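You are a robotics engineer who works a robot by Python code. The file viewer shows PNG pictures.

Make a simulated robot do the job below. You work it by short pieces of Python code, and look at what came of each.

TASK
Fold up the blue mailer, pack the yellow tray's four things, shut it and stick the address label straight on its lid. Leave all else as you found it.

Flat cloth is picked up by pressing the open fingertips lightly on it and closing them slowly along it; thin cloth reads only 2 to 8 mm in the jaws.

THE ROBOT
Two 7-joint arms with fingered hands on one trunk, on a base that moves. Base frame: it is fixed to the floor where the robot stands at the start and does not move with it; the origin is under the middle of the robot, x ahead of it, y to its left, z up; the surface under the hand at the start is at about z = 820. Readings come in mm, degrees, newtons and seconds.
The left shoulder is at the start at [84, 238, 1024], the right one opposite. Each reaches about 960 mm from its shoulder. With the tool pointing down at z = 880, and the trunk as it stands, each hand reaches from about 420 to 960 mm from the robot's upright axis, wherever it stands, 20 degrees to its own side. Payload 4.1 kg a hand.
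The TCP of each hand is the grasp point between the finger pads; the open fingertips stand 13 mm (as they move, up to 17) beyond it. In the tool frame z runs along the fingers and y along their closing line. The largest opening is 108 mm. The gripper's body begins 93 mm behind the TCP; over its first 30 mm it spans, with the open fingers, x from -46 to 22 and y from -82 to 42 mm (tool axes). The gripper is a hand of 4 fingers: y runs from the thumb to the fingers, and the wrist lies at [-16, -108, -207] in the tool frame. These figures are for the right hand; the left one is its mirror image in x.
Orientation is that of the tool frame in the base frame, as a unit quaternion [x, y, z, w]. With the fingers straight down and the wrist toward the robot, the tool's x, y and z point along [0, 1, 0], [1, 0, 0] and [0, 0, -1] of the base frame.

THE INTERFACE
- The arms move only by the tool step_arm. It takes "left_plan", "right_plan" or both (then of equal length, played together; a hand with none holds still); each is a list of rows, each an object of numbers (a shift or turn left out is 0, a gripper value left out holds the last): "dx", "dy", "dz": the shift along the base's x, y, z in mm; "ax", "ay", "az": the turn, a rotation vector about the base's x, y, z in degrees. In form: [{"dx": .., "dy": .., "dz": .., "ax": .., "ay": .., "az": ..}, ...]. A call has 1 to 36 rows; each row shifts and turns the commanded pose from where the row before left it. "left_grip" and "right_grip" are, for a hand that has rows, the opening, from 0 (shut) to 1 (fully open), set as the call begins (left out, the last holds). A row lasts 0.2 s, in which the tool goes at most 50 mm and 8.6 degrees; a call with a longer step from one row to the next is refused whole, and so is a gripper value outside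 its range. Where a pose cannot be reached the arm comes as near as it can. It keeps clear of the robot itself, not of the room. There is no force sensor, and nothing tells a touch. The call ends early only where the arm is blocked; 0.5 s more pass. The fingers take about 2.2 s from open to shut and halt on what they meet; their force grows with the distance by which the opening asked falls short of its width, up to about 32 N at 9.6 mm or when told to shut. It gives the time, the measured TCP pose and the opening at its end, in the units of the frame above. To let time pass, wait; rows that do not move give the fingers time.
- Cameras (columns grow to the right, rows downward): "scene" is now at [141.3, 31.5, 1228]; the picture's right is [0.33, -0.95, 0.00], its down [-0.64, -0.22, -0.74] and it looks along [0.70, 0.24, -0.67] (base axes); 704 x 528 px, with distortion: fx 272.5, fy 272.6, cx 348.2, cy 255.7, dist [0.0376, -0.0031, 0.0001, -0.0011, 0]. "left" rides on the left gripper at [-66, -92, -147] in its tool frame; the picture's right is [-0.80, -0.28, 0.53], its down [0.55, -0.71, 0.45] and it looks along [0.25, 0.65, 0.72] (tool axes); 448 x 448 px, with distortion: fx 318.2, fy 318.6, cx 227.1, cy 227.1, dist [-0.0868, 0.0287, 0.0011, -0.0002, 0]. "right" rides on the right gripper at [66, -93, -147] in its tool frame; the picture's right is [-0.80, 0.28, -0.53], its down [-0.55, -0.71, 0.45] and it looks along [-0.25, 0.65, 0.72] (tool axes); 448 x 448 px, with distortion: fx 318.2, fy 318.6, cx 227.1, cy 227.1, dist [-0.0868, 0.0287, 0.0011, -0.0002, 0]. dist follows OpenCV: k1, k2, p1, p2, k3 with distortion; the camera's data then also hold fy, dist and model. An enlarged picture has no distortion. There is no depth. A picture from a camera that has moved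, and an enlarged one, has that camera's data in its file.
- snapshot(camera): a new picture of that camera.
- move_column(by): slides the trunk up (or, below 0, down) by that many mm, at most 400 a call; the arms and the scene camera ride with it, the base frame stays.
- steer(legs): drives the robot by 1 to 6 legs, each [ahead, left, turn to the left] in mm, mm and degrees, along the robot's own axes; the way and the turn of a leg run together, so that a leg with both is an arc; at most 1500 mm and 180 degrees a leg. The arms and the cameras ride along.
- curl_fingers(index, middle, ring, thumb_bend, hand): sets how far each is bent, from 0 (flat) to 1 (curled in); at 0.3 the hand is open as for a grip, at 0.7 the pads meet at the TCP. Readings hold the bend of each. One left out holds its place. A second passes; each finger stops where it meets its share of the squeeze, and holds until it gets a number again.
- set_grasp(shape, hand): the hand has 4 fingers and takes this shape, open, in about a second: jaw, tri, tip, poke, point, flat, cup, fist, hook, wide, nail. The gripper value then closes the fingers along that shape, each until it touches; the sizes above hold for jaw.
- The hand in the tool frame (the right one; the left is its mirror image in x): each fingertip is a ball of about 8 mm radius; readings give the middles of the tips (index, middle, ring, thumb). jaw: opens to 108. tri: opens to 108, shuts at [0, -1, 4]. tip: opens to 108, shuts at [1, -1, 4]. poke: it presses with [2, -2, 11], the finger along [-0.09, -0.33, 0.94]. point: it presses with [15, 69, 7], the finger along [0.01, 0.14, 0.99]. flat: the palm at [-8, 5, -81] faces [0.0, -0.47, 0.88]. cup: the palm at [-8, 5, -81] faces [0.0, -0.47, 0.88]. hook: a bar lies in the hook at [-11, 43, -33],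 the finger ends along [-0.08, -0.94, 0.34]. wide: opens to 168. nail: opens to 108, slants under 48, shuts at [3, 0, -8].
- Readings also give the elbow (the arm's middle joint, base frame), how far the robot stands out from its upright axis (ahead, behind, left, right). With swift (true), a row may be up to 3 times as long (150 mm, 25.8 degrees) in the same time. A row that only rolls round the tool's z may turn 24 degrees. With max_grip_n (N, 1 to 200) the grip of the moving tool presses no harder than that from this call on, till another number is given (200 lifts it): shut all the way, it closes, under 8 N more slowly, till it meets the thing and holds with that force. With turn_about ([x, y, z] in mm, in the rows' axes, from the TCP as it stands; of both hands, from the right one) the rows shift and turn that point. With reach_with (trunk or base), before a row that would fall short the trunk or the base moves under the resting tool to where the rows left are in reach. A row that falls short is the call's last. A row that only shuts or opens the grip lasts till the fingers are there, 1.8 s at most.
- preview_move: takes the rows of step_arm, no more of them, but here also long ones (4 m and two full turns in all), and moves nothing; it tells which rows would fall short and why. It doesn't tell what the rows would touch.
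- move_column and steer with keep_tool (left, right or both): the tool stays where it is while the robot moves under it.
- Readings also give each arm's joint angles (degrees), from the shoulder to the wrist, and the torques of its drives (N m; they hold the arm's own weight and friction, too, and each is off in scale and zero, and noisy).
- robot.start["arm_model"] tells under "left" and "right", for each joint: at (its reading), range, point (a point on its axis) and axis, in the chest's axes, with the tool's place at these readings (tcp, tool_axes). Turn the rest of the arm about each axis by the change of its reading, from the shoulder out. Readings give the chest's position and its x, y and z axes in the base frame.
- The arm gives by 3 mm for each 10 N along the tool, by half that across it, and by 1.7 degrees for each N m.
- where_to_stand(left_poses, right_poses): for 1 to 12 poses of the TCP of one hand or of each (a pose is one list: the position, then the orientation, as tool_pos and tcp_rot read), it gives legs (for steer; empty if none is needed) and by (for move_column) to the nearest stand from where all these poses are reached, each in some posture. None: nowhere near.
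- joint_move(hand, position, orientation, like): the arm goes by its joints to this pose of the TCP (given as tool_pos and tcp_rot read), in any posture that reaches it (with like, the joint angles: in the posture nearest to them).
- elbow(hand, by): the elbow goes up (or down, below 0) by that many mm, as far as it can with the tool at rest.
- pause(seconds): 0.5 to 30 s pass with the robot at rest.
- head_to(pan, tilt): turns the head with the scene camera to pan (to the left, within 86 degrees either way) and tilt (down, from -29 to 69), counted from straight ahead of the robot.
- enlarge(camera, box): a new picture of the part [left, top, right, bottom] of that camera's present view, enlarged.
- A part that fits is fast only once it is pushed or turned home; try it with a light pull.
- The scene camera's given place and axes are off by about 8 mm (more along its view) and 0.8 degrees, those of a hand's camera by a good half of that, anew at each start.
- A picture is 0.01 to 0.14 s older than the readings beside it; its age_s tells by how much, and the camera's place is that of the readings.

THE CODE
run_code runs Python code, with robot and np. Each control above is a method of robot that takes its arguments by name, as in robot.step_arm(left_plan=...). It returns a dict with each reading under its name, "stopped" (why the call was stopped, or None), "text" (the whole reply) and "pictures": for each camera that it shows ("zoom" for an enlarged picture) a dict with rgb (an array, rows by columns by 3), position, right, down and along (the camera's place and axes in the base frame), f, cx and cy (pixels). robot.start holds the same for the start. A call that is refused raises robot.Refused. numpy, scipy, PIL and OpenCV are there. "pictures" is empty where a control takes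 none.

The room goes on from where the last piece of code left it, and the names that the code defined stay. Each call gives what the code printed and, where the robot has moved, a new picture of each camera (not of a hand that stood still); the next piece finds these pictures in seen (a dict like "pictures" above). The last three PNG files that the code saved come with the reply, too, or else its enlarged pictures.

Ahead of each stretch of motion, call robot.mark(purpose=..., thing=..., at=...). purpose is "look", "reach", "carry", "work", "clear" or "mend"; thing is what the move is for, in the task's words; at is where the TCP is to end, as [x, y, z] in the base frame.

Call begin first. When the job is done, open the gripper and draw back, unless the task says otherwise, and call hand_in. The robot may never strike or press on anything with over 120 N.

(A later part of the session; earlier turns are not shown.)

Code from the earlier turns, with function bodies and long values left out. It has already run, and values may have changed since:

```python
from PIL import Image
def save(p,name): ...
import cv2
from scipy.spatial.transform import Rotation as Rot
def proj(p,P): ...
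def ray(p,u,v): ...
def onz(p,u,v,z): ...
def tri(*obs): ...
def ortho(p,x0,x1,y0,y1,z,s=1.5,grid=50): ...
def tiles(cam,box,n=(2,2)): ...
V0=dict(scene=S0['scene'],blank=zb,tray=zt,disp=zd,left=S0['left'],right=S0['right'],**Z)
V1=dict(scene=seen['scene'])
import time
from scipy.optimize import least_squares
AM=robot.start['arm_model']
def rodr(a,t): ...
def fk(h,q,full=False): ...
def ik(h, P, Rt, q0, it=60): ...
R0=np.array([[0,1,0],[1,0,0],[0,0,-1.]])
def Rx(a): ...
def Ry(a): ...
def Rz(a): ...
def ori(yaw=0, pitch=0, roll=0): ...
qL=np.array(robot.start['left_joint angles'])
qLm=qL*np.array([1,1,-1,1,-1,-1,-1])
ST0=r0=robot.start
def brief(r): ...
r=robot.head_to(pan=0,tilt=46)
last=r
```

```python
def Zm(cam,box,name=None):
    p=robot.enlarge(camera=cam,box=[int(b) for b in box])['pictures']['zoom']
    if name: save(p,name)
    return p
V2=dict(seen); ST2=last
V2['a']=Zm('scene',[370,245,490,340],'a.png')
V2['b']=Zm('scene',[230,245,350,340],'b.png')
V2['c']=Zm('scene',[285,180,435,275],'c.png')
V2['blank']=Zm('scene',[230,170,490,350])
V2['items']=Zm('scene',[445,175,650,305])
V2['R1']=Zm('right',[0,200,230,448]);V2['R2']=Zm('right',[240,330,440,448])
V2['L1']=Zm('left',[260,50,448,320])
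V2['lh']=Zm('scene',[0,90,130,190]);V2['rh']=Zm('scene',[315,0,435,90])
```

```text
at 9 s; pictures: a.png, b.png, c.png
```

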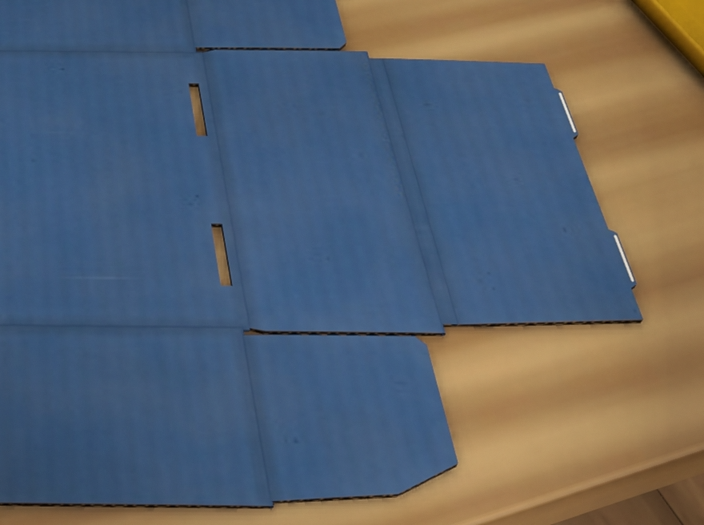

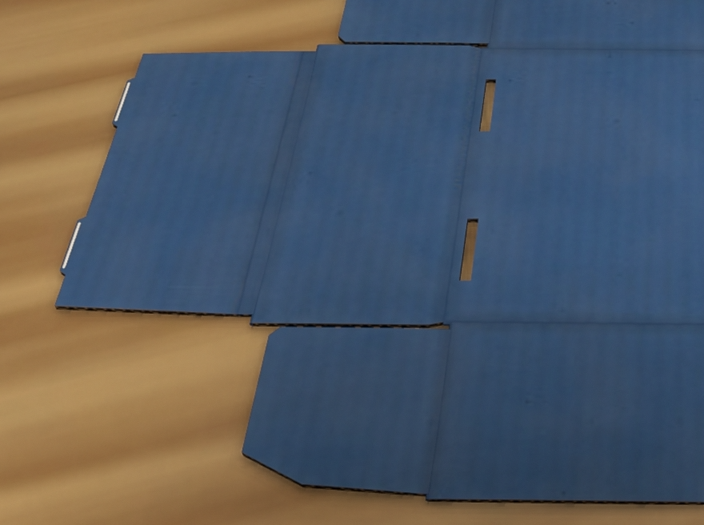

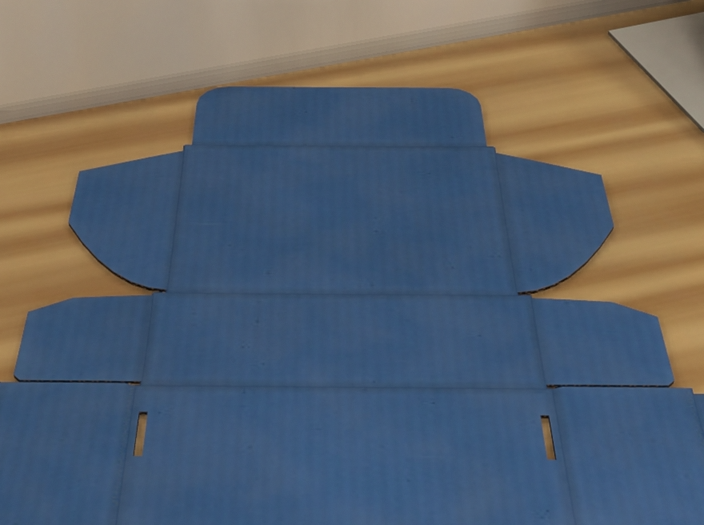

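```python
picks={
'RIf':('a',641,319),'RIb':('a',544,64),'ROf':('a',445,332),'ROb':('a',367,52),'sRB':('a',198,109),'sRF':('a',221,255),'FWr':('a',273,505),'RFE1':('a',456,464),'RFE2':('a',398,493),
'LIf':('b',55,305),'LIb':('b',143,54),'LOf':('b',250,322),'LOb':('b',317,45),'sLB':('b',488,105),'sLF':('b',469,250),'LFE1':('b',243,454),'LFE2':('b',304,485),'FWl':('b',426,497),
'lidL':('c',184,146),'lidR':('c',495,147),'dRf':('c',601,175),'dRb':('c',613,226),'dLf':('c',79,171),'dLb':('c',69,224),'RBE':('c',657,317),'LBE':('c',27,312),'tL':('c',202,93),'tR':('c',476,96)}
def patch(p,c,half,s=4):
    g=np.arange(-half,half+1e-6,1/s);X,Y=np.meshgrid(c[0]+g,c[1]+g,indexing='ij')
    uv=proj(p,np.stack([X,Y,np.full_like(X,c[2])],-1)).astype(np.float32)
    H,W=p['rgb'].shape[:2];ok=(uv[...,0]>1)&(uv[...,0]<W-2)&(uv[...,1]>1)&(uv[...,1]<H-2)
    im=cv2.remap(p['rgb'],uv[...,0],uv[...,1],cv2.INTER_CUBIC).astype(np.float32)
    return im,ok
def blue(im): return np.clip((im[...,2]-im[...,0]-5)/35,0,1).astype(np.float32)
views=[('scene',V0[k],'0'+k) for k in ('a','b','c','d','mid')]+[('scene',V1['blank'],'1b'),('left',V0['L1'],'0L1'),('left',V0['L2'],'0L2'),('left',V2['L1'],'2L1'),('right',V2['R1'],'2R1')]
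obs=[];P0={}
for n,(k,u,v) in picks.items():
    c=onz(V2[k],u,v,823);P0[n]=c;obs.append((n,'scene',V2[k],np.array([u,v],float),'2'+k))
    hw=20 if n[0]=='s' else 12
    T,ok=patch(V2[k],c,hw);T=blue(T)
    for cam,p,nm in views:
        im,ok2=patch(p,c,hw+26)
        res=cv2.matchTemplate(blue(im),T,cv2.TM_SQDIFF)/T.size
        i,j=np.unravel_index(res.argmin(),res.shape)
        if res[i,j]<0.025 and ok2[i:i+T.shape[0],j:j+T.shape[1]].all() and 0<i<res.shape[0]-1 and 0<j<res.shape[1]-1 and (n[0]!='s' or res[i,j]<0.5*np.median(res)):
            d=np.array([i/4-26,j/4-26,0]);obs.append((n,cam,p,proj(p,c+d),nm)); print(n,nm,d[:2],round(float(res[i,j]),3),end=' | ')
    print()
save(V2['lh'],'a.png');save(V2['rh'],'b.png')
```

```text
RIf 0a [0.5  7.75] 0.001 | RIf 1b [ 4.   10.75] 0.001 | 
RIb 0a [0.75 8.25] 0.001 | RIb 1b [ 4.25 11.25] 0.001 | 
ROf 0a [0.75 7.5 ] 0.007 | ROf 1b [ 4.25 10.75] 0.004 | 
ROb 0a [1.25 8.25] 0.009 | ROb 1b [ 4.75 11.25] 0.01 | ROb 0L1 [-14.75   9.75] 0.002 | ROb 2R1 [-9.25 19.25] 0.002 | 
sRB 0a [1. 8.] 0.002 | sRB 0mid [1. 8.] 0.002 | sRB 1b [ 5.25 11.5 ] 0.006 | sRB 0L1 [-13.5    8.75] 0.007 | 
sRF 1b [ 4.75 11.  ] 0.004 | 
FWr 0b [0.75 6.  ] 0.001 | FWr 1b [ 4.75 11.  ] 0.002 | 
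RFE1 1b [ 4.5 10.5] 0.002 | 
RFE2 1b [ 4.5  10.75] 0.002 | 
LIf 0d [1.5 7.5] 0.001 | LIf 1b [ 6.5 13.5] 0.004 | 
LIb 0d [1.75 8.5 ] 0.001 | LIb 1b [ 6.5  14.25] 0.004 | LIb 2L1 [-13.     2.75] 0.001 | 
LOf 0b [1.25 7.25] 0.003 | LOf 0d [1.25 7.25] 0.002 | LOf 1b [ 6.  12.5] 0.009 | 
LOb 0d [1.75 8.25] 0.004 | LOb 0mid [1.75 8.5 ] 0.003 | LOb 1b [ 6.25 13.25] 0.005 | 
sLB 0d [1.75 8.5 ] 0.007 | sLB 0mid [1.75 8.5 ] 0.007 | sLB 1b [ 6.75 13.75] 0.02 | 
sLF 0b [1.75 8.  ] 0.004 | sLF 0d [1.5 8. ] 0.004 | sLF 1b [ 6.25 13.25] 0.012 | 
LFE1 0b [1.25 7.25] 0.001 | LFE1 1b [ 5.75 12.5 ] 0.002 | 
LFE2 0b [1.   6.75] 0.001 | LFE2 1b [ 5.5 12. ] 0.001 | 
FWl 0b [ 5.25 24.5 ] 0.025 | 
lidL 0c [2.5  9.25] 0.004 | lidL 1b [ 7.5  13.25] 0.005 | lidL 2L1 [-17.5    3.75] 0.006 | lidL 2R1 [-9.  13.5] 0.001 | 
lidR 0c [2.   8.75] 0.008 | lidR 1b [ 6.5  12.25] 0.008 | lidR 0L1 [-18.5    8.25] 0.008 | lidR 0L2 [-18.     7.25] 0.007 | lidR 2R1 [-12.  17.] 0.002 | 
dRf 0c [1.5 9. ] 0.001 | dRf 1b [ 5.75 12.25] 0.001 | dRf 0L1 [-18.25   9.5 ] 0.001 | dRf 2R1 [-12.25  18.25] 0.001 | 
dRb 0c [2. 9.] 0.001 | dRb 1b [ 7. 12.] 0.004 | dRb 0L1 [-16.5   9.5] 0.001 | dRb 2R1 [-10.75  18.25] 0.001 | 
dLf 0c [2.5 9.5] 0.0 | dLf 1b [ 8.   14.25] 0.003 | dLf 2L1 [-17.     2.75] 0.001 | dLf 2R1 [-8.25 13.25] 0.001 | 
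dLb 1b [ 8.25 14.  ] 0.002 | dLb 2L1 [-14.75   2.75] 0.002 | dLb 2R1 [-7.25 13.5 ] 0.0 | 
RBE 0c [1.25 8.5 ] 0.001 | RBE 1b [ 5.  11.5] 0.001 | RBE 0L1 [-15.5    9.75] 0.001 | 
LBE 0d [2.   8.75] 0.0 | LBE 0mid [2. 9.] 0.0 | LBE 1b [ 7.25 13.75] 0.003 | LBE 2L1 [-14.25   3.25] 0.001 | 
tL 0c [ 2.5 10. ] 0.0 | tL 1b [ 8.5  13.75] 0.003 | tL 2L1 [-19.75   3.75] 0.001 | tL 2R1 [-10.75  13.25] 0.001 | 
tR 0c [2.  9.5] 0.001 | tR 1b [ 6.75 13.  ] 0.001 | tR 0L1 [-20.    8.5] 0.002 | tR 0L2 [-19.5   7.5] 0.0 | tR 2R1 [-13.    16.75] 0.001 |
at 9 s; pictures: a.png, b.png
```

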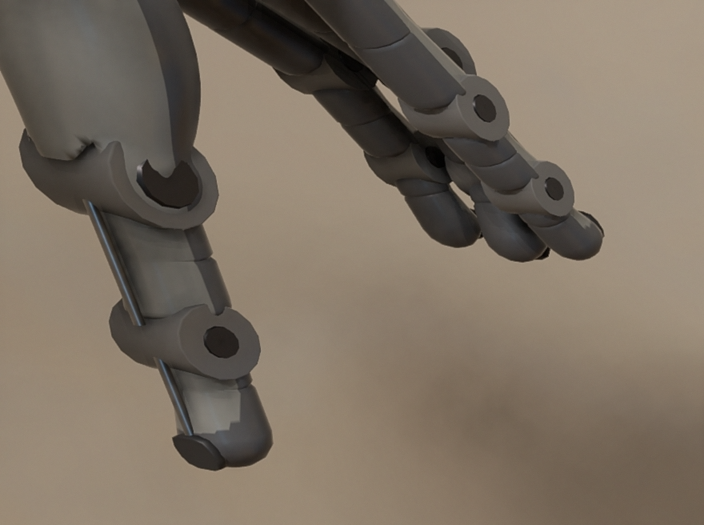

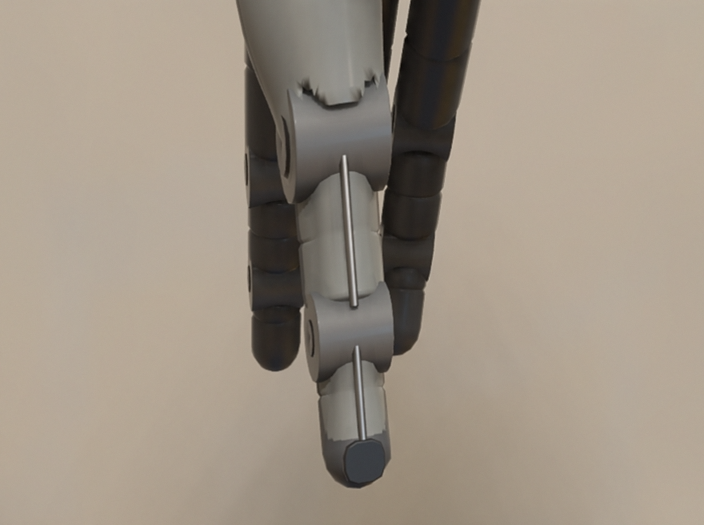

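```python
def pose(r,h): return np.array(r[h+'_tool_pos'],float),Rot.from_quat(r[h+'_tcp_rot']).as_matrix()
def tips(r,h):
    P,R=pose(r,h); return P+np.array(r[h+'_fingertips'])@R.T
ST1={'left_tool_pos':[537.4,402.8,1024.0],'left_tcp_rot':[0.707,0.708,-0.001,-0.001],'left_fingertips':robot.start['left_fingertips']}
known=[]
def addk(cam,p,st,h,d):
    T=tips(st,h)
    for i,uv in d.items(): known.append((cam,p,np.array(uv,float),T[i]))
addk('scene',V2['lh'],ST2,'left',{3:(236,431),0:(577,235),2:(452,220)})
addk('scene',V2['rh'],ST2,'right',{3:(353,452),0:(275,346)})
addk('scene',V1['tips'],ST1,'left',{3:(160,352),0:(574,274),1:(512,254),2:(461,214)})
addk('scene',V0['lh'],ST0,'left',{3:(321,474),0:(488,398),2:(434,383)})
addk('scene',V0['rh'],ST0,'right',{3:(247,467),0:(187,385)})
addk('left',V0['L2'],ST0,'left',{0:(196,258),1:(130,296),2:(62,328)})
obs=[o for o in obs if not (o[0]=='FWl' and o[4]=='0b')]
def corr(p,c):
    M=np.array([p['right'],p['down'],p['along']],float).T
    M2=M@Rot.from_rotvec(np.radians(c[3:6])).as_matrix()
    q=dict(p);q['position']=np.asarray(p['position'])+M@c[:3];q['right'],q['down'],q['along']=M2.T
    return q
names=list(P0);ci={'scene':0,'left':1,'right':2}
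def mmres(p,X,uv): return (proj(p,X)-uv)*np.linalg.norm(X-p['position'])/p['f']
def fres(x):
    C=x[:18].reshape(3,6);X=x[18:].reshape(-1,3);R=[]
    for n,cam,p,uv,nm in obs: R+=list(mmres(corr(p,C[ci[cam]]),X[names.index(n)],uv)/(0.5 if cam=='scene' else 1.0))
    for cam,p,uv,T in known: R+=list(mmres(corr(p,C[ci[cam]]),T,uv)/1.0)
    R+=list(C[0]/np.array([6,6,10,.6,.6,.6]))+list(C[1]/np.array([3,3,5,.4,.4,.4]))+list(C[2]/np.array([3,3,5,.4,.4,.4]))
    R+=list((X[:,2]-823)/30)
    return np.array(R)
x0=np.r_[np.zeros(18),np.array([P0[n] for n in names]).ravel()]
sol=least_squares(fres,x0,loss='soft_l1')
np.set_printoptions(precision=2,suppress=True,linewidth=150)
C=sol.x[:18].reshape(3,6);print(C,np.sqrt(np.mean(sol.fun**2)))
PX=dict(zip(names,sol.x[18:].reshape(-1,3)))
for n in names: print(n,PX[n])
for cam,p,uv,T in known: print(cam,mmres(corr(p,C[ci[cam]]),T,uv),end=';')
```

```text
[[-5.87  4.08  2.65 -0.13 -0.03  0.12]
 [ 0.94 -3.36  4.    0.05 -0.47 -0.  ]
 [ 2.08  1.05  2.48 -0.09  0.29 -0.59]] 0.5726052808687324
RIf [370.2  243.65 822.69]
RIb [510.55 225.75 822.78]
ROf [373.08 324.3  822.62]
ROb [527.2  305.45 822.93]
sRB [500.92 393.38 822.84]
sRF [420.26 403.68 822.43]
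FWr [308.22 413.36 822.08]
RFE1 [316.71 340.79 822.38]
RFE2 [307.6  366.38 822.57]
LIf [437.89 788.32 822.61]
LIb [577.76 771.01 822.9 ]
LOf [420.74 708.84 822.54]
LOb [574.8  689.93 822.8 ]
sLB [527.56 610.44 823.18]
sLF [446.86 620.53 823.01]
LFE1 [361.36 706.66 822.67]
LFE2 [345.98 683.18 822.45]
FWl [335.97 638.25 823.  ]
lidL [786.83 574.26 822.95]
lidR [762.44 364.99 822.77]
dRf [723.51 302.39 822.99]
dRb [671.29 309.22 823.17]
dLf [765.95 644.74 823.3 ]
dLb [711.48 650.77 823.04]
RBE [585.94 307.13 822.85]
LBE [631.25 674.49 823.05]
tL [848.67 558.24 823.39]
tR [823.54 365.47 823.12]
scene [-3.9 -0.3];scene [-2.8   0.07];scene [-0.8   0.77];scene [2.49 0.09];scene [0.68 0.33];scene [0.7  0.44];scene [-1.68 -0.04];scene [-0.69 -1.91];scene [-1.13 -0.39];scene [-0.27  0.68];scene [-2.22 -0.45];scene [-1.03  0.23];scene [2.21 0.97];scene [0.95 0.83];left [-1.41  0.54];left [-0.53  0.91];left [0.47 1.36];
at 9 s; pictures: none, as the robot has not moved
```

```python
def cc(p,cam='scene'): return corr(p,C[ci[cam]])
pairs=[('RIf','LIf'),('RIb','LIb'),('ROf','LOf'),('ROb','LOb'),('sRB','sLB'),('sRF','sLF'),('RFE1','LFE1'),('dRf','dLf'),('RBE','LBE')]
vv=sum(PX[b]-PX[a] for a,b in pairs);byaw=np.degrees(np.arctan2(-vv[0],vv[1]));
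BO=np.mean([PX[k] for k in ('sRB','sLB','sRF','sLF','ROf','ROb','LOf','LOb')],0);BO[2]=820
RB=Rz(byaw);print(byaw,BO)
def B(u,v=None,w=None):
    x=np.array(u,float) if v is None else np.array([u,v,w],float)
    return BO+x@RB.T
def toB(P): return (np.asarray(P)-BO)@RB
for n in names: print(n,toB(PX[n]))
def orthoB(p,u0,u1,v0,v1,w,s=2,grid=20):
    us=np.arange(u1,u0,-1/s); vs=np.arange(v1,v0,-1/s)
    U,Vv=np.meshgrid(us,vs,indexing='ij'); uv=proj(p,B(np.stack([U,Vv,np.full_like(U,w)],-1))).astype(np.float32)
    im=cv2.remap(p['rgb'],uv[...,0],uv[...,1],cv2.INTER_CUBIC)
    if grid:
        for x in range(int(np.ceil(u0/grid))*grid,int(u1),grid):
            r=int(round((u1-x)*s)); cv2.putText(im,str(x),(0,r+4),0,0.35,(255,255,255),1)
            for y in range(int(np.ceil(v0/grid))*grid,int(v1),grid):
                cv2.drawMarker(im,(int(round((v1-y)*s)),r),(255,255,255),cv2.MARKER_CROSS,3,1)
        for y in range(int(np.ceil(v0/grid))*grid,int(v1),grid):
            c=int((v1-y)*s); cv2.putText(im,str(y),(c-12,10),0,0.35,(255,255,255),1)
    return im
Image.fromarray(orthoB(cc(V2['a']),-175,110,-300,-60,2.8,s=3.5)).save('a.png')
Image.fromarray(orthoB(cc(V2['c']),50,400,-220,220,2.8,s=2.4)).save('b.png')
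Image.fromarray(orthoB(cc(V2['scene']),-330,520,-900,420,0,s=0.8,grid=100)).save('c.png')
```

```text
-7.036977483157269 [473.93 507.07 820.  ]
RIf [ -70.67 -274.14    2.69]
RIb [  70.81 -274.71    2.78]
ROf [ -77.7  -193.75    2.62]
ROb [  77.57 -193.57    2.93]
sRB [  40.72 -109.52    2.84]
sRF [ -40.6  -109.19    2.43]
FWr [-152.98 -113.31    2.08]
RFE1 [-135.66 -184.29    2.38]
RFE2 [-147.84 -160.01    2.57]
LIf [-70.22 274.72   2.61]
LIb [ 70.71 274.67   2.9 ]
LOf [-77.51 193.74   2.54]
LOb [ 77.71 193.84   2.8 ]
sLB [ 40.56 109.16   3.18]
sLF [-40.76 109.29   3.01]
LFE1 [-136.17  184.3     2.67]
LFE2 [-148.55  159.11    2.45]
FWl [-152.99  113.29    3.  ]
lidL [302.31 105.02   2.95]
lidR [ 303.75 -105.66    2.77]
dRf [ 272.78 -172.56    2.99]
dRb [ 220.12 -172.18    3.17]
dLf [272.96 172.41   3.3 ]
dLb [218.16 171.72   3.04]
RBE [ 135.66 -184.71    2.85]
LBE [135.63 185.43   3.05]
tL [365.65  96.69   3.39]
tR [364.33 -97.7    3.12]
at 9 s; pictures: a.png, b.png, c.png
```

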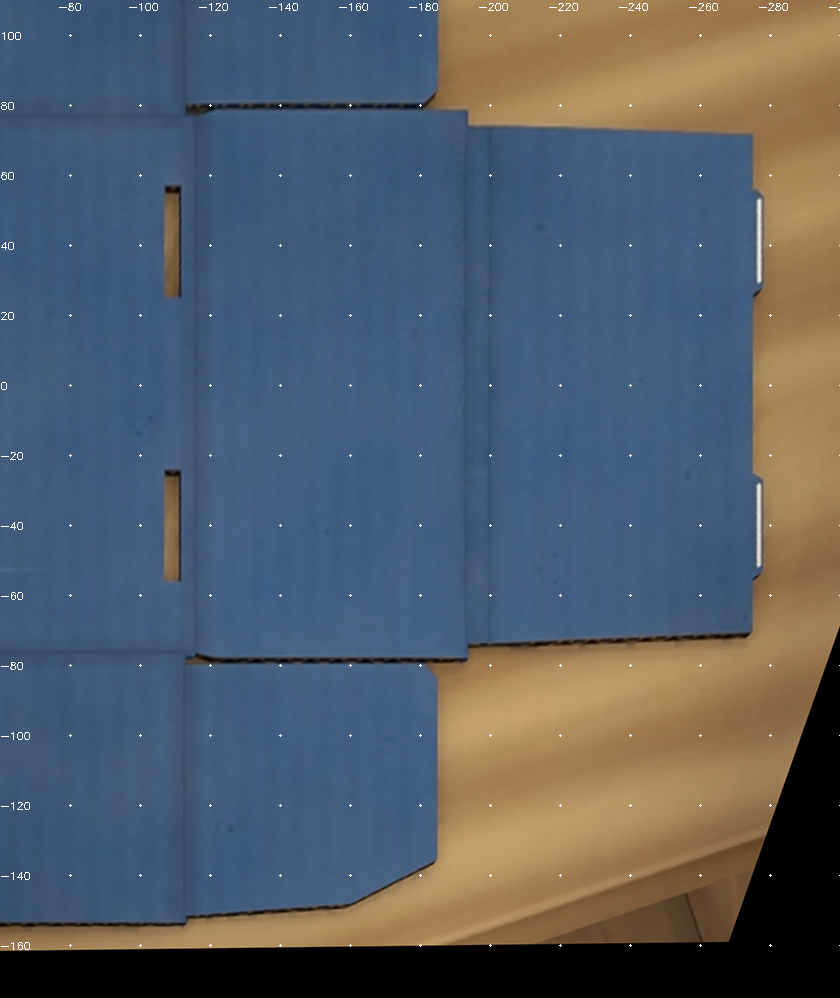

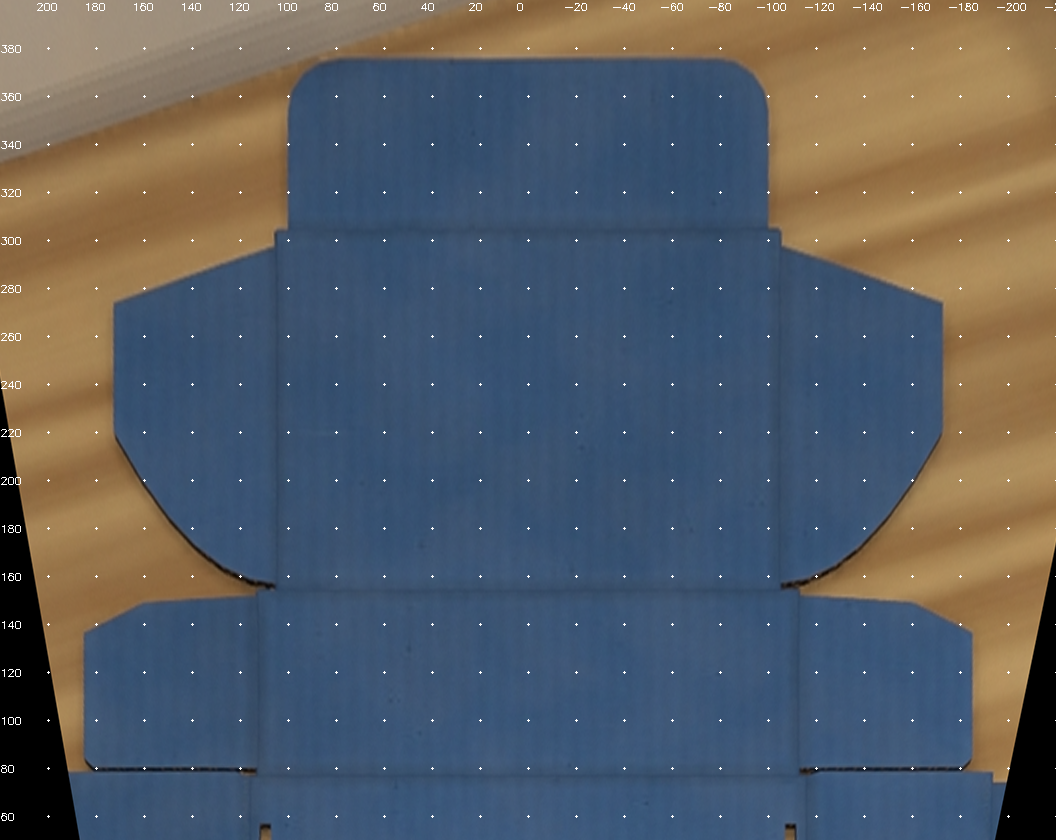

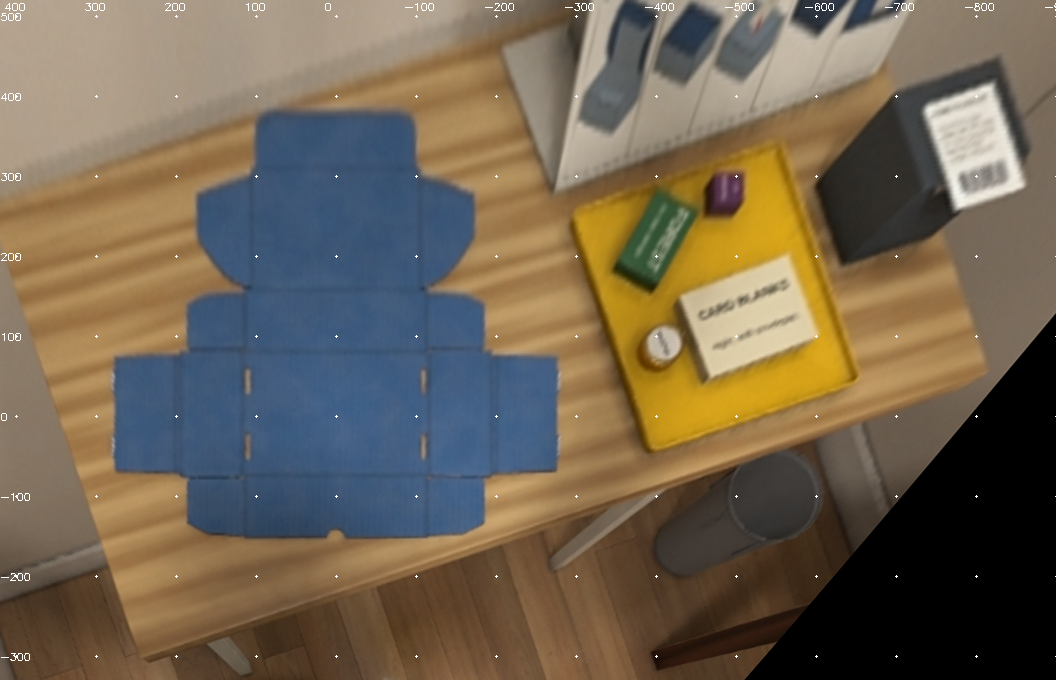

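```python
CMD={h:pose(last,h) for h in ('left','right')}
def O(yaw=0,pitch=0,roll=0): return RB@ori(yaw,pitch,roll)
def rv(Ra,Rb): return np.degrees(Rot.from_matrix(Rb@Ra.T).as_rotvec())
def interp(a,b,t): return a[0]+(b[0]-a[0])*t, Rot.from_rotvec(np.radians(rv(a[1],b[1]))*t).as_matrix()@a[1]
def sample(start,wps,n=None):
    # wps: (P,R,mm_per_row); returns poses per row
    pts=[start]+[(np.array(w[0],float),w[1]) for w in wps]
    dur=[max(np.linalg.norm(b[0]-a[0])/w[2],np.linalg.norm(rv(a[1],b[1]))/7.8,1e-6) for a,b,w in zip(pts,pts[1:],wps)]
    T=np.r_[0,np.cumsum(dur)]; n=n or max(1,int(np.ceil(T[-1]-1e-3)));out=[]
    for k in range(1,n+1):
        t=T[-1]*k/n;i=min(np.searchsorted(T,t-1e-9)-1,len(dur)-1);i=max(i,0)
        out.append(interp(pts[i],pts[i+1],min(1,(t-T[i])/dur[i])))
    return out
def rows(start,ps):
    out=[];a=start
    for b in ps:
        d=b[0]-a[0];w=rv(a[1],b[1]);out.append(dict(zip(('dx','dy','dz','ax','ay','az'),[float(round(x,3)) for x in (*d,*w)])));a=b
    return out
def plan(L=None,R=None):
    W={h:w for h,w in (('left',L),('right',R)) if w is not None}
    W={h:(w if len(w) else [(*CMD[h],10)]) for h,w in W.items()}
    n=max(len(sample(CMD[h],w)) for h,w in W.items())
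    return {h:sample(CMD[h],w,n) for h,w in W.items()}
def prev(L=None,R=None):
    ps=plan(L,R); n=len(next(iter(ps.values())))
    if n>36: ps={h:[p[int(round(i))] for i in np.linspace(0,n-1,36)] for h,p in ps.items()}
    r=robot.preview_move(**{h+'_plan':rows(CMD[h],p) for h,p in ps.items()}); return n,r['text']
def show(r):
    print('t',r['clock'],'stopped',r['stopped'])
    for h in ('left','right'):
        P,R=pose(r,h)
        print(' ',h,'B',toB(P).round(1),'err',((P-CMD[h][0])@RB).round(1),(rv(CMD[h][1],R)@RB).round(1),r[h+'_shape'],r[h+'_gripper_width'],'q',np.round(r[h+'_joint angles']).astype(int).tolist())
        print('     tips',toB(tips(r,h)).round(1).tolist())
def play(ps,lg=None,rg=None,quiet=False,**kw):
    global last
    n=len(next(iter(ps.values())))
    for i in range(0,n,36):
        a={h+'_plan':rows(CMD[h],p[i:i+36]) for h,p in ps.items()}
        if lg is not None: a['left_grip']=float(lg)
        if rg is not None: a['right_grip']=float(rg)
        r=robot.step_arm(**a,**kw); last=r
        for h,p in ps.items(): CMD[h]=p[min(i+35,n-1)]
        if r['stopped']:
            print(r['text']); show(r); raise RuntimeError('stopped: '+str(r['stopped']))
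    if not quiet: show(r)
    return r
def go(L=None,R=None,lg=None,rg=None,quiet=False,**kw): return play(plan(L,R),lg,rg,quiet,**kw)
def mark(purpose,thing,at): robot.mark(purpose=purpose,thing=thing,at=[float(round(x)) for x in at])
for yaw in (45,70,90):
  for pitch in (-20,0,20):
    print('R',yaw,pitch,prev(R=[(B(0,-60,20),O(yaw,pitch),45)]))
for yaw in (0,-30):
  for pitch in (0,20,40):
    print('L',yaw,pitch,prev(L=[(B(-140,60,15),O(yaw,pitch),45)]))
s=cc(V2['scene'])
for uv in [(118,379),(212,352)]: print(toB(onz(s,*uv,0)))
```

```text
R 45 -20 (9, 'every row is in reach\nright fingertips at the last pose, as now bent (base frame): [[504.0, 488.0, 816.0], [516.0, 473.0, 815.0], [528.0, 460.0, 819.0], [424.0, 405.0, 859.0]]')
R 45 0 (9, 'every row is in reach\nright fingertips at the last pose, as now bent (base frame): [[508.0, 491.0, 836.0], [520.0, 476.0, 836.0], [531.0, 462.0, 840.0], [421.0, 403.0, 838.0]]')
R 45 20 (9, 'every row is in reach\nright fingertips at the last pose, as now bent (base frame): [[506.0, 489.0, 858.0], [518.0, 475.0, 858.0], [528.0, 460.0, 862.0], [425.0, 406.0, 818.0]]')
R 70 -20 (10, 'right hand would fall short: row 8, 9, 10 (row 8: joint 7 at its end (1 is at the shoulder); short by 5.0 mm and 1.0 degrees; another posture of the arm reaches the last pose; with reach_with the robot looks for a place from which the rows are in reach)\nright fingertips at the last pose, as now bent (base frame): [[482.0, 501.0, 816.0], [500.0, 493.0, 816.0], [516.0, 486.0, 820.0], [445.0, 392.0, 860.0]]')
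R 70 0 (9, 'right hand would fall short: row 8, 9 (row 8: joint 7 at its end (1 is at the shoulder); short by 40.0 mm and 7.0 degrees; another posture of the arm reaches the last pose; with reach_with the robot looks for a place from which the rows are in reach)\nright fingertips at the last pose, as now bent (base frame): [[485.0, 504.0, 836.0], [502.0, 497.0, 836.0], [518.0, 489.0, 840.0], [444.0, 389.0, 838.0]]')
R 70 20 (10, 'every row is in reach\nright fingertips at the last pose, as now bent (base frame): [[483.0, 503.0, 858.0], [501.0, 495.0, 858.0], [516.0, 486.0, 862.0], [445.0, 393.0, 818.0]]')
R 90 -20 (12, 'right hand would fall short: row 8, 9, 10, 11, 12 (row 8: joint 7 at its end (1 is at the shoulder); short by 31.0 mm and 7.0 degrees; another posture of the arm reaches the last pose; with reach_with the robot looks for a place from which the rows are in reach)\nright fingertips at the last pose, as now bent (base frame): [[463.0, 503.0, 816.0], [482.0, 502.0, 816.0], [500.0, 501.0, 820.0], [465.0, 388.0, 860.0]]')
R 90 0 (12, 'right hand would fall short: row 8, 9, 10, 11, 12 (row 8: joint 7 at its end (1 is at the shoulder); short by 32.0 mm and 7.0 degrees; another posture of the arm reaches the last pose; with reach_with the robot looks for a place from which the rows are in reach)\nright fingertips at the last pose, as now bent (base frame): [[463.0, 508.0, 837.0], [482.0, 507.0, 837.0], [500.0, 504.0, 841.0], [464.0, 385.0, 839.0]]')
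R 90 20 (12, 'right hand would fall short: row 8, 9, 10, 11, 12 (row 8: joint 7 at its end (1 is at the shoulder); short by 23.0 mm and 7.0 degrees; another posture of the arm reaches the last pose; with reach_with the robot looks for a place from which the rows are in reach)\nright fingertips at the last pose, as now bent (base frame): [[463.0, 506.0, 858.0], [482.0, 504.0, 858.0], [500.0, 501.0, 862.0], [465.0, 389.0, 818.0]]')
L 0 0 (11, 'left hand would fall short: row 4, 5, 6, 7, 8, 9, 10, 11 (row 4: joint 4, 6 at its end (1 is at the shoulder); short by 42.0 mm and 0.0 degrees; another posture of the arm reaches the last pose; with reach_with the robot looks for a place from which the rows are in reach)\nleft fingertips at the last pose, as now bent (base frame): [[399.0, 566.0, 832.0], [403.0, 585.0, 832.0], [405.0, 603.0, 836.0], [280.0, 597.0, 834.0]]')
L 0 20 (11, 'left hand would fall short: row 3, 4, 5, 6, 7, 8, 9, 10, 11 (row 3: joint 4, 6 at its end (1 is at the shoulder); short by 22.0 mm and 1.0 degrees; another posture of the arm reaches the last pose; with reach_with the robot looks for a place from which the rows are in reach)\nleft fingertips at the last pose, as now bent (base frame): [[397.0, 567.0, 853.0], [400.0, 585.0, 854.0], [401.0, 603.0, 858.0], [285.0, 596.0, 813.0]]')
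L 0 40 (11, 'left hand would fall short: row 3, 4, 5, 6, 7, 8, 9, 10, 11 (row 3: joint 4 at its end (1 is at the shoulder); short by 40.0 mm and 3.0 degrees; another posture of the arm reaches the last pose; with reach_with the robot looks for a place from which the rows are in reach)\nleft fingertips at the last pose, as now bent (base frame): [[388.0, 568.0, 872.0], [391.0, 587.0, 873.0], [390.0, 605.0, 876.0], [296.0, 595.0, 795.0]]')
L -30 0 (11, 'left hand would fall short: row 4, 5, 6, 7, 8, 9, 10, 11 (row 4: joint 4 at its end (1 is at the shoulder); short by 30.0 mm and 2.0 degrees; another posture of the arm reaches the last pose; with reach_with the robot looks for a place from which the rows are in reach)\nleft fingertips at the last pose, as now bent (base frame): [[383.0, 539.0, 832.0], [396.0, 553.0, 832.0], [406.0, 568.0, 836.0], [295.0, 625.0, 834.0]]')
L -30 20 (11, 'left hand would fall short: row 3, 4, 5, 6, 7, 8, 9, 10, 11 (row 3: joint 4, 6 at its end (1 is at the shoulder); short by 11.0 mm and 1.0 degrees; another posture of the arm reaches the last pose; with reach_with the robot looks for a place from which the rows are in reach)\nleft fingertips at the last pose, as now bent (base frame): [[381.0, 540.0, 853.0], [394.0, 555.0, 854.0], [403.0, 570.0, 857.0], [299.0, 622.0, 813.0]]')
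L -30 40 (11, 'left hand would fall short: row 3, 4, 5, 6, 7, 8, 9, 10, 11 (row 3: joint 4 at its end (1 is at the shoulder); short by 30.0 mm and 3.0 degrees; another posture of the arm reaches the last pose; with reach_with the robot looks for a place from which the rows are in reach)\nleft fingertips at the last pose, as now bent (base frame): [[374.0, 546.0, 872.0], [386.0, 561.0, 873.0], [395.0, 576.0, 876.0], [308.0, 615.0, 795.0]]')
[  53.46 1091.07 -820.  ]
[ 179.82  710.07 -820.  ]
at 9 s; pictures: scene
```

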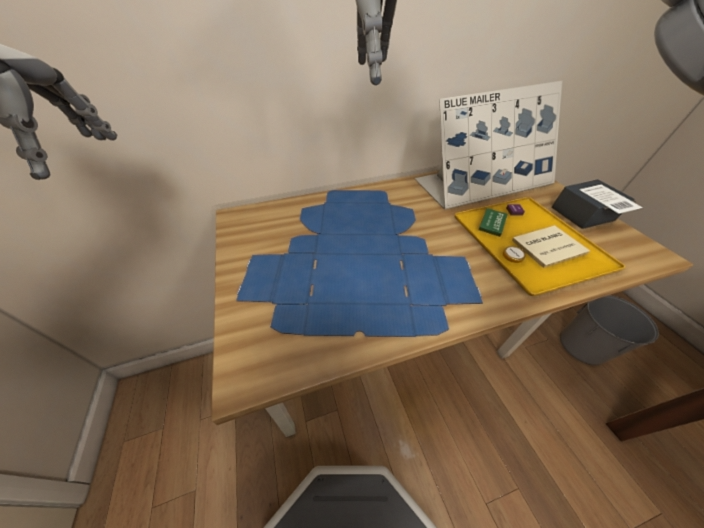

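```python
def chest(st=None):
    st=st or last; return np.array(st['chest position']),np.array(st['chest axes']).T
LO,HI=np.array(AM['right']['range']).T
MIR=np.array([1,1,-1,1,-1,-1,-1])
print(fk('right',qL*MIR)[0],fk('left',qL)[0])
SEED={1:np.array([45,45,-20,95,-80,70,-80.]),-1:np.array([45,45,-20,95,90,-70,80.])}
def ikm(h,P,R,q0,br=None,shift=np.zeros(3)):
    cp,cR=chest(); Pc=cR.T@(P-cp-shift);Rc=cR.T@R
    lo,hi=LO.copy(),HI.copy()
    if br is not None:
        s=br*(1 if h=='right' else -1)
        if s>0: lo[5]=-1
        else: hi[5]=1
    def f(q):
        p,Rq=fk(h,q);m=np.minimum(q-LO,HI-q)
        return np.r_[(p-Pc),300*Rot.from_matrix(Rq@Rc.T).as_rotvec(),0.02*np.maximum(0,35-m)]
    s=least_squares(f,np.clip(q0,lo+.5,hi-.5),bounds=(lo,hi),max_nfev=40)
    return s.x,np.linalg.norm(s.fun[:6])
def seed(h,br): return SEED[br]*(1 if h=='right' else MIR)
t0=time.time()
for br in (1,-1):
  for name,u,v in [('front',-140,-60),('side',0,-120),('back',120,-150)]:
    print('branch',br,name)
    for pitch in (-30,0,30,60):
        row=[];q=seed('right',br)
        for yaw in (-45,0,45,90,135,180):
            q,e=ikm('right',B(u,v,30),O(yaw,pitch),q,br,shift=RB@[-40,0,0])
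            m=np.minimum(q-LO,HI-q)
            row.append('%4d/j%d'%(m.min(),m.argmin()+1) if e<2 else '    -  ')
        print('  pitch %3d'%pitch,''.join(row))
print(time.time()-t0)
```

```text
[ 424.55 -249.7    -2.87] [530.22 399.63  10.99]
branch 1 front
  pitch -30   31/j4  34/j4  26/j7    -      -      -  
  pitch   0   13/j6  13/j4  15/j4    -      -      -  
  pitch  30   19/j6   8/j4    -      -      -      -  
  pitch  60    2/j6    -      -      -      -      -  
branch 1 side
  pitch -30   33/j6  44/j7    -      -      -      -  
  pitch   0   25/j6  33/j4  10/j7    -      -      -  
  pitch  30   16/j6   3/j5  26/j5    -      -      -  
  pitch  60    1/j6    -      -      -      -      -  
branch 1 back
  pitch -30   34/j6  20/j7    -      -      -      -  
  pitch   0   32/j6  46/j5    -      -      -      -  
  pitch  30   22/j6   0/j3   0/j5    -      -      -  
  pitch  60    7/j6    -      -      -      -      -  
branch -1 front
  pitch -30    8/j4  11/j4  13/j4  14/j4  12/j4  10/j4
  pitch   0    0/j7   0/j4   3/j4   9/j4  26/j4  34/j5
  pitch  30    6/j2   8/j4   2/j4  16/j4  24/j5   8/j6
  pitch  60   15/j2  23/j4  24/j4    -      -      -  
branch -1 side
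  pitch -30   29/j6  35/j4  37/j4  38/j4  35/j4  32/j4
  pitch   0   15/j6  17/j4  21/j4  37/j4  35/j5  24/j6
  pitch  30   13/j6  20/j4  18/j4  37/j5  12/j6    -  
  pitch  60   23/j2  34/j4   1/j7    -      -      -  
branch -1 back
  pitch -30   28/j6  36/j6  41/j6  40/j6  34/j6  34/j6
  pitch   0   17/j6  40/j4  46/j4  41/j5  17/j6    -  
  pitch  30   14/j6  37/j4  40/j4  34/j5    -      -  
  pitch  60   24/j6  51/j4    -      -      -      -  
24.65428400039673
at 9 s; pictures: none, as the robot has not moved
```

```python
import itertools
pl,Rl=fk('left',qL);Mm=np.diag([1,-1,1.]);best=[]
for sg in itertools.product([1,-1],repeat=7):
    p,R=fk('right',qL*np.array(sg));best.append((np.linalg.norm(p-Mm@pl)+100*np.linalg.norm(R-Mm@Rl@np.diag([-1,1,1.])),sg))
best.sort();print(best[:3]);MIR=np.array(best[0][1])
print(toB(chest()[0]))
def fkfast(h):
    pass
for br in (1,-1):
  for name,u,v in [('front',-140,-60),('side',0,-120),('far',0,-280),('back',120,-150)]:
    print('branch',br,name)
    for pitch in (-30,0,30,60):
        row=[];q=seed('right',br)
        for yaw in (0,45,90,135,180):
            q,e=ikm('right',B(u,v,30),O(yaw,pitch),q,br,shift=RB@[-80,0,0])
            m=np.minimum(q-LO,HI-q)
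            row.append('%4d/j%d'%(m.min(),m.argmin()+1) if e<2 else '    -  ')
        print('  pitch %3d'%pitch,''.join(row))
```

```text
[(np.float64(3.8005085366760585), (1, 1, 1, 1, 1, 1, 1)), (np.float64(30.422433473900497), (1, 1, -1, 1, 1, 1, 1)), (np.float64(274.60604786586174), (1, 1, 1, 1, 1, 1, -1))]
[-555.32   12.29  317.6 ]
branch 1 front
  pitch -30   34/j6  19/j7    -      -      -  
  pitch   0   19/j4  23/j4    -      -      -  
  pitch  30    7/j5  13/j4    -      -      -  
  pitch  60     -      -      -      -      -  
branch 1 side
  pitch -30   34/j6    -      -      -      -  
  pitch   0   36/j5    -      -      -      -  
  pitch  30    0/j5  28/j5    -      -      -  
  pitch  60     -      -      -      -      -  
branch 1 far
  pitch -30   21/j7    -      -      -      -  
  pitch   0   41/j4    -      -      -      -  
  pitch  30    1/j5    -      -      -      -  
  pitch  60     -      -      -      -      -  
branch 1 back
  pitch -30   10/j7    -      -      -      -  
  pitch   0   41/j5    -      -      -      -  
  pitch  30    0/j5    -      -      -      -  
  pitch  60     -      -      -      -      -  
branch -1 front
  pitch -30   18/j4  21/j4  21/j4  19/j4  17/j4
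  pitch   0    4/j4   7/j4  16/j4  32/j5  33/j6
  pitch  30   11/j4   8/j4  23/j4  20/j5   3/j6
  pitch  60   26/j4  26/j7    -      -      -  
branch -1 side
  pitch -30   30/j6  39/j6  43/j6  39/j6  34/j6
  pitch   0   25/j4  29/j4  46/j4  33/j6  19/j6
  pitch  30   24/j4  27/j4  33/j5   1/j6    -  
  pitch  60   39/j4    -      -      -      -  
branch -1 far
  pitch -30   33/j6  39/j6  40/j6  36/j6  35/j6
  pitch   0   25/j4  33/j4  46/j6  27/j6  15/j6
  pitch  30   22/j4  29/j4  32/j5    -      -  
  pitch  60   39/j4    -      -      -      -  
branch -1 back
  pitch -30   32/j6  38/j6  36/j6  34/j6  32/j6
  pitch   0   39/j6  57/j4  44/j6    -      -  
  pitch  30   44/j4  48/j4  34/j6    -      -  
  pitch  60   51/j2    -      -      -      -
at 9 s; pictures: none, as the robot has not moved
```

```python
def ikm(h,P,R,q0,br=None,shift=np.zeros(3)):
    cp,cR=chest(); Pc=cR.T@(P-cp-shift);Rc=cR.T@R
    lo,hi=LO.copy(),HI.copy()
    if br==1: lo[5]=-1
    if br==-1: hi[5]=1
    def f(q):
        p,Rq=fk(h,q);m=np.minimum(q-LO,HI-q)
        return np.r_[(p-Pc),300*Rot.from_matrix(Rq@Rc.T).as_rotvec(),0.02*np.maximum(0,35-m)]
    s=least_squares(f,np.clip(q0,lo+.5,hi-.5),bounds=(lo,hi),max_nfev=40)
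    return s.x,np.linalg.norm(s.fun[:6])
def sync(r=None):
    global last
    last=r or last
    for h in ('left','right'): CMD[h]=pose(last,h)
def quat(R): return [float(x) for x in Rot.from_matrix(R).as_quat()]
Pt=B(0,-70,120);Rt=O(75,0)
mark('reach','blue mailer (hold its floor)',Pt)
r=robot.steer(legs=[[-80,0,0]]);sync(r);print(r['robot x, y, heading'])
q,e=ikm('right',Pt,Rt,SEED[-1],-1);print(q,e)
try:
    r=robot.joint_move(hand='right',position=[float(x) for x in Pt],orientation=quat(Rt),like=[float(x) for x in q]);sync(r);CMD['right']=(Pt,Rt);show(r);print(r['right_elbow'])
except robot.Refused as ex: print('refused',ex)
```

```text
[-160.6, 594.6, -6.4]
[ 56.87  41.5  -37.28 105.3   81.24 -78.81 -11.09] 6.688149527504297e-13
t 15.8 stopped None
  left B [-106.9  417.4  323.6] err [0. 0. 0.] [0. 0. 0.] jaw 107.5 q [41, 81, -2, 127, 81, -99, 48]
     tips [[-45.8, 410.1, 319.7], [-45.3, 428.3, 320.2], [-45.7, 445.6, 323.6], [-168.1, 423.4, 322.3]]
  right B [  0.6 -70.6 119.7] err [ 0.6 -0.6 -0.3] [-0.1 -0.2 -0.1] jaw 107.6 q [57, 42, -37, 106, 81, -78, -10]
     tips [[7.6, -9.6, 114.9], [25.9, -14.0, 115.9], [43.6, -18.3, 120.2], [-8.1, -131.8, 117.3]]
[186.0, 123.9, 1023.6]
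at 16 s; pictures: scene, right, left
```

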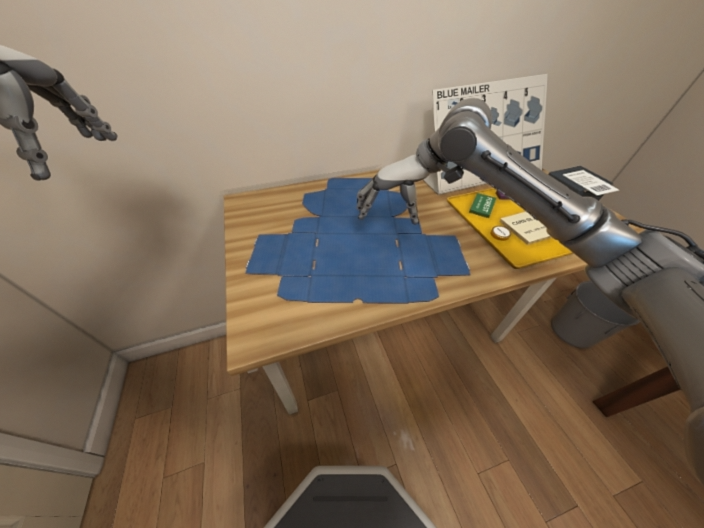

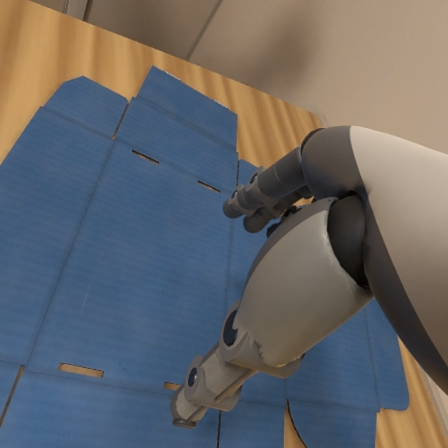

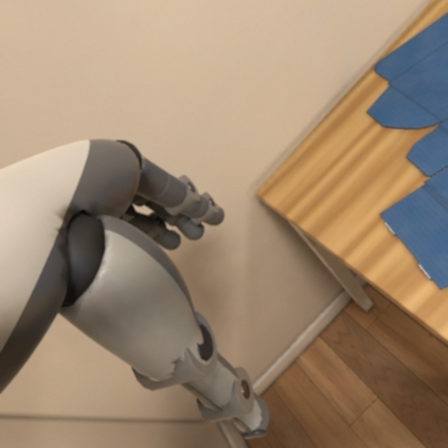

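```python
V3=dict(seen);ST3=last
V3['rh']=Zm('scene',[340,130,470,235]);V3['R1']=Zm('right',[0,40,300,340]);V3['blank']=Zm('scene',[235,165,480,320])
# box model
def T4(R=np.eye(3),t=(0,0,0)):
    M=np.eye(4);M[:3,:3]=R;M[:3,3]=t;return M
def hinge(p,a,ang):
    R=rodr(a,np.radians(ang));p=np.array(p,float);return T4(R,p-R@p)
A0=dict(F=0,K=0,FEl=0,FEr=0,KEl=0,KEr=0,Sl=0,Sr=0,Tl=0,Tr=0,Il=0,Ir=0,L=0,Dl=0,Dr=0,U=0,du=0,dv=0,yaw=0)
def panels(A,wz=1.5):
    a=dict(A0);a.update(A);G=T4(Rz(a['yaw']),(a['du'],a['dv'],0));h=1.5;out={}
    def add(n,M,pts): out[n]=(np.c_[np.array(pts,float),np.full(len(pts),wz),np.ones(len(pts))]@M.T)[:,:3]
    add('floor',G,[(-76.5,-116),(76.5,-116),(76.5,116),(-76.5,116)])
    F=G@hinge((-76.5,0,h),(0,1,0),a['F']);add('F',F,[(-76.5,-112.5),(-153,-112.5),(-153,112.5),(-76.5,112.5)])
    K=G@hinge((76.5,0,h),(0,-1,0),a['K']);add('K',K,[(76.5,-112.5),(154,-112.5),(154,112.5),(76.5,112.5)])
    L=K@hinge((154,0,h),(0,-1,0),a['L']);add('L',L,[(154,-105),(304,-105),(304,105),(154,105)])
    U=L@hinge((304,0,h),(0,-1,0),a['U']);add('U',U,[(304,-100),(358,-100),(371,-94),(376,-82),(376,82),(371,94),(358,100),(304,100)])
    for s,n in ((1,'l'),(-1,'r')):
        ear=[(79.5,112.5),(79.5,182),(83,185),(136,185),(148.5,160),(151.5,112.5)]
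        add('FE'+n,F@hinge((0,s*112.5,h),(s,0,0),a['FE'+n]),[(-u,s*v) for u,v in ear])
        add('KE'+n,K@hinge((0,s*112.5,h),(s,0,0),a['KE'+n]),[(u,s*v) for u,v in ear])
        S=G@hinge((0,s*116,h),(s,0,0),a['S'+n]);add('S'+n,S,[(-78,s*116),(-78,s*193.5),(78,s*193.5),(78,s*116)])
        T=S@hinge((0,s*193.5,h),(s,0,0),a['T'+n]);add('T'+n,T,[(-74,s*193.5),(-74,s*200),(74,s*200),(74,s*193.5)])
        I=T@hinge((0,s*200,h),(s,0,0),a['I'+n]);add('I'+n,I,[(-74,s*200),(-71,s*275),(71,s*275),(74,s*200)])
        add('D'+n,L@hinge((0,s*105,h),(s,0,0),a['D'+n]),[(u,s*v) for u,v in [(156,105),(161,121),(176,140),(197,158),(219,172.5),(273,172.5),(297,105)]])
    return out
def overlay(p,A,name,cam='scene',pts=None,sc=1,only=None,wz=2.8):
    q=cc(p,cam);im=np.ascontiguousarray(cv2.resize(p['rgb'],None,fx=sc,fy=sc,interpolation=cv2.INTER_CUBIC))
    for n,P in panels(A,wz).items():
        if only and n not in only: continue
        P=np.vstack([np.linspace(a,b,6)[:-1] for a,b in zip(P,np.roll(P,-1,0))])
        if ((B(P)-q['position'])@q['along']).min()<20: continue
        uv=(proj(q,B(P))+.5)*sc-.5
        cv2.polylines(im,[np.round(uv*16).astype(np.int32)],True,(255,255,0),1,cv2.LINE_AA,4)
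    if pts is not None:
        for X in pts:
            uv=(proj(q,X)+.5)*sc-.5;rad=8*q['f']*sc/((X-q['position'])@q['along'])
            cv2.circle(im,tuple(np.round(uv).astype(int).tolist()),int(abs(rad)),(255,0,0),1,cv2.LINE_AA)
    Image.fromarray(im).save(name)
overlay(V3['R1'],{},'c.png','right',tips(last,'right'),2)
mark('reach','blue mailer front wall',B(-140,60,20))
r=robot.set_grasp(shape='nail',hand='left');last=r
go(L=[(B(-120,300,250),O(-25,5),30)],lg=0.40)
V4=dict(scene=robot.snapshot(camera='scene')['pictures']['scene']);ST4=last
print(last['left_fingertips'],last['left_bend'])
uv=proj(cc(V4['scene']),CMD['left'][0]);print(uv)
V4['lh']=Zm('scene',[max(0,uv[0]-70),uv[1]-75,max(0,uv[0]-70)+125,uv[1]+20],'a.png')
V4['L']=Zm('left',[150,190,330,370],'b.png')
```

```text
t 18.9 stopped None
  left B [-122.4  299.1  250. ] err [-2.4 -0.9  0. ] [-0.1  0.1  0.1] nail 43.7 q [36, 70, -4, 140, 76, -88, 39]
     tips [[-96.7, 286.2, 260.2], [-124.7, 312.3, 300.7], [-123.1, 328.4, 308.8], [-150.2, 313.0, 256.9]]
  right B [  0.7 -70.8 119.7] err [ 0.7 -0.8 -0.3] [-0.  -0.1 -0.1] jaw 107.6 q [57, 42, -38, 106, 81, -78, -10]
     tips [[7.6, -9.8, 115.0], [25.9, -14.1, 115.9], [43.6, -18.5, 120.3], [-8.1, -132.0, 117.2]]
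[[-0.9, 29.5, -7.7], [10.9, -3.3, -51.2], [26.2, -7.9, -59.7], [0.9, -30.4, -9.5]] [0.61, 0.93, 0.95, 0.28]
[180.01 200.59]
at 19 s; pictures: scene, left, c.png, a.png, b.png
```

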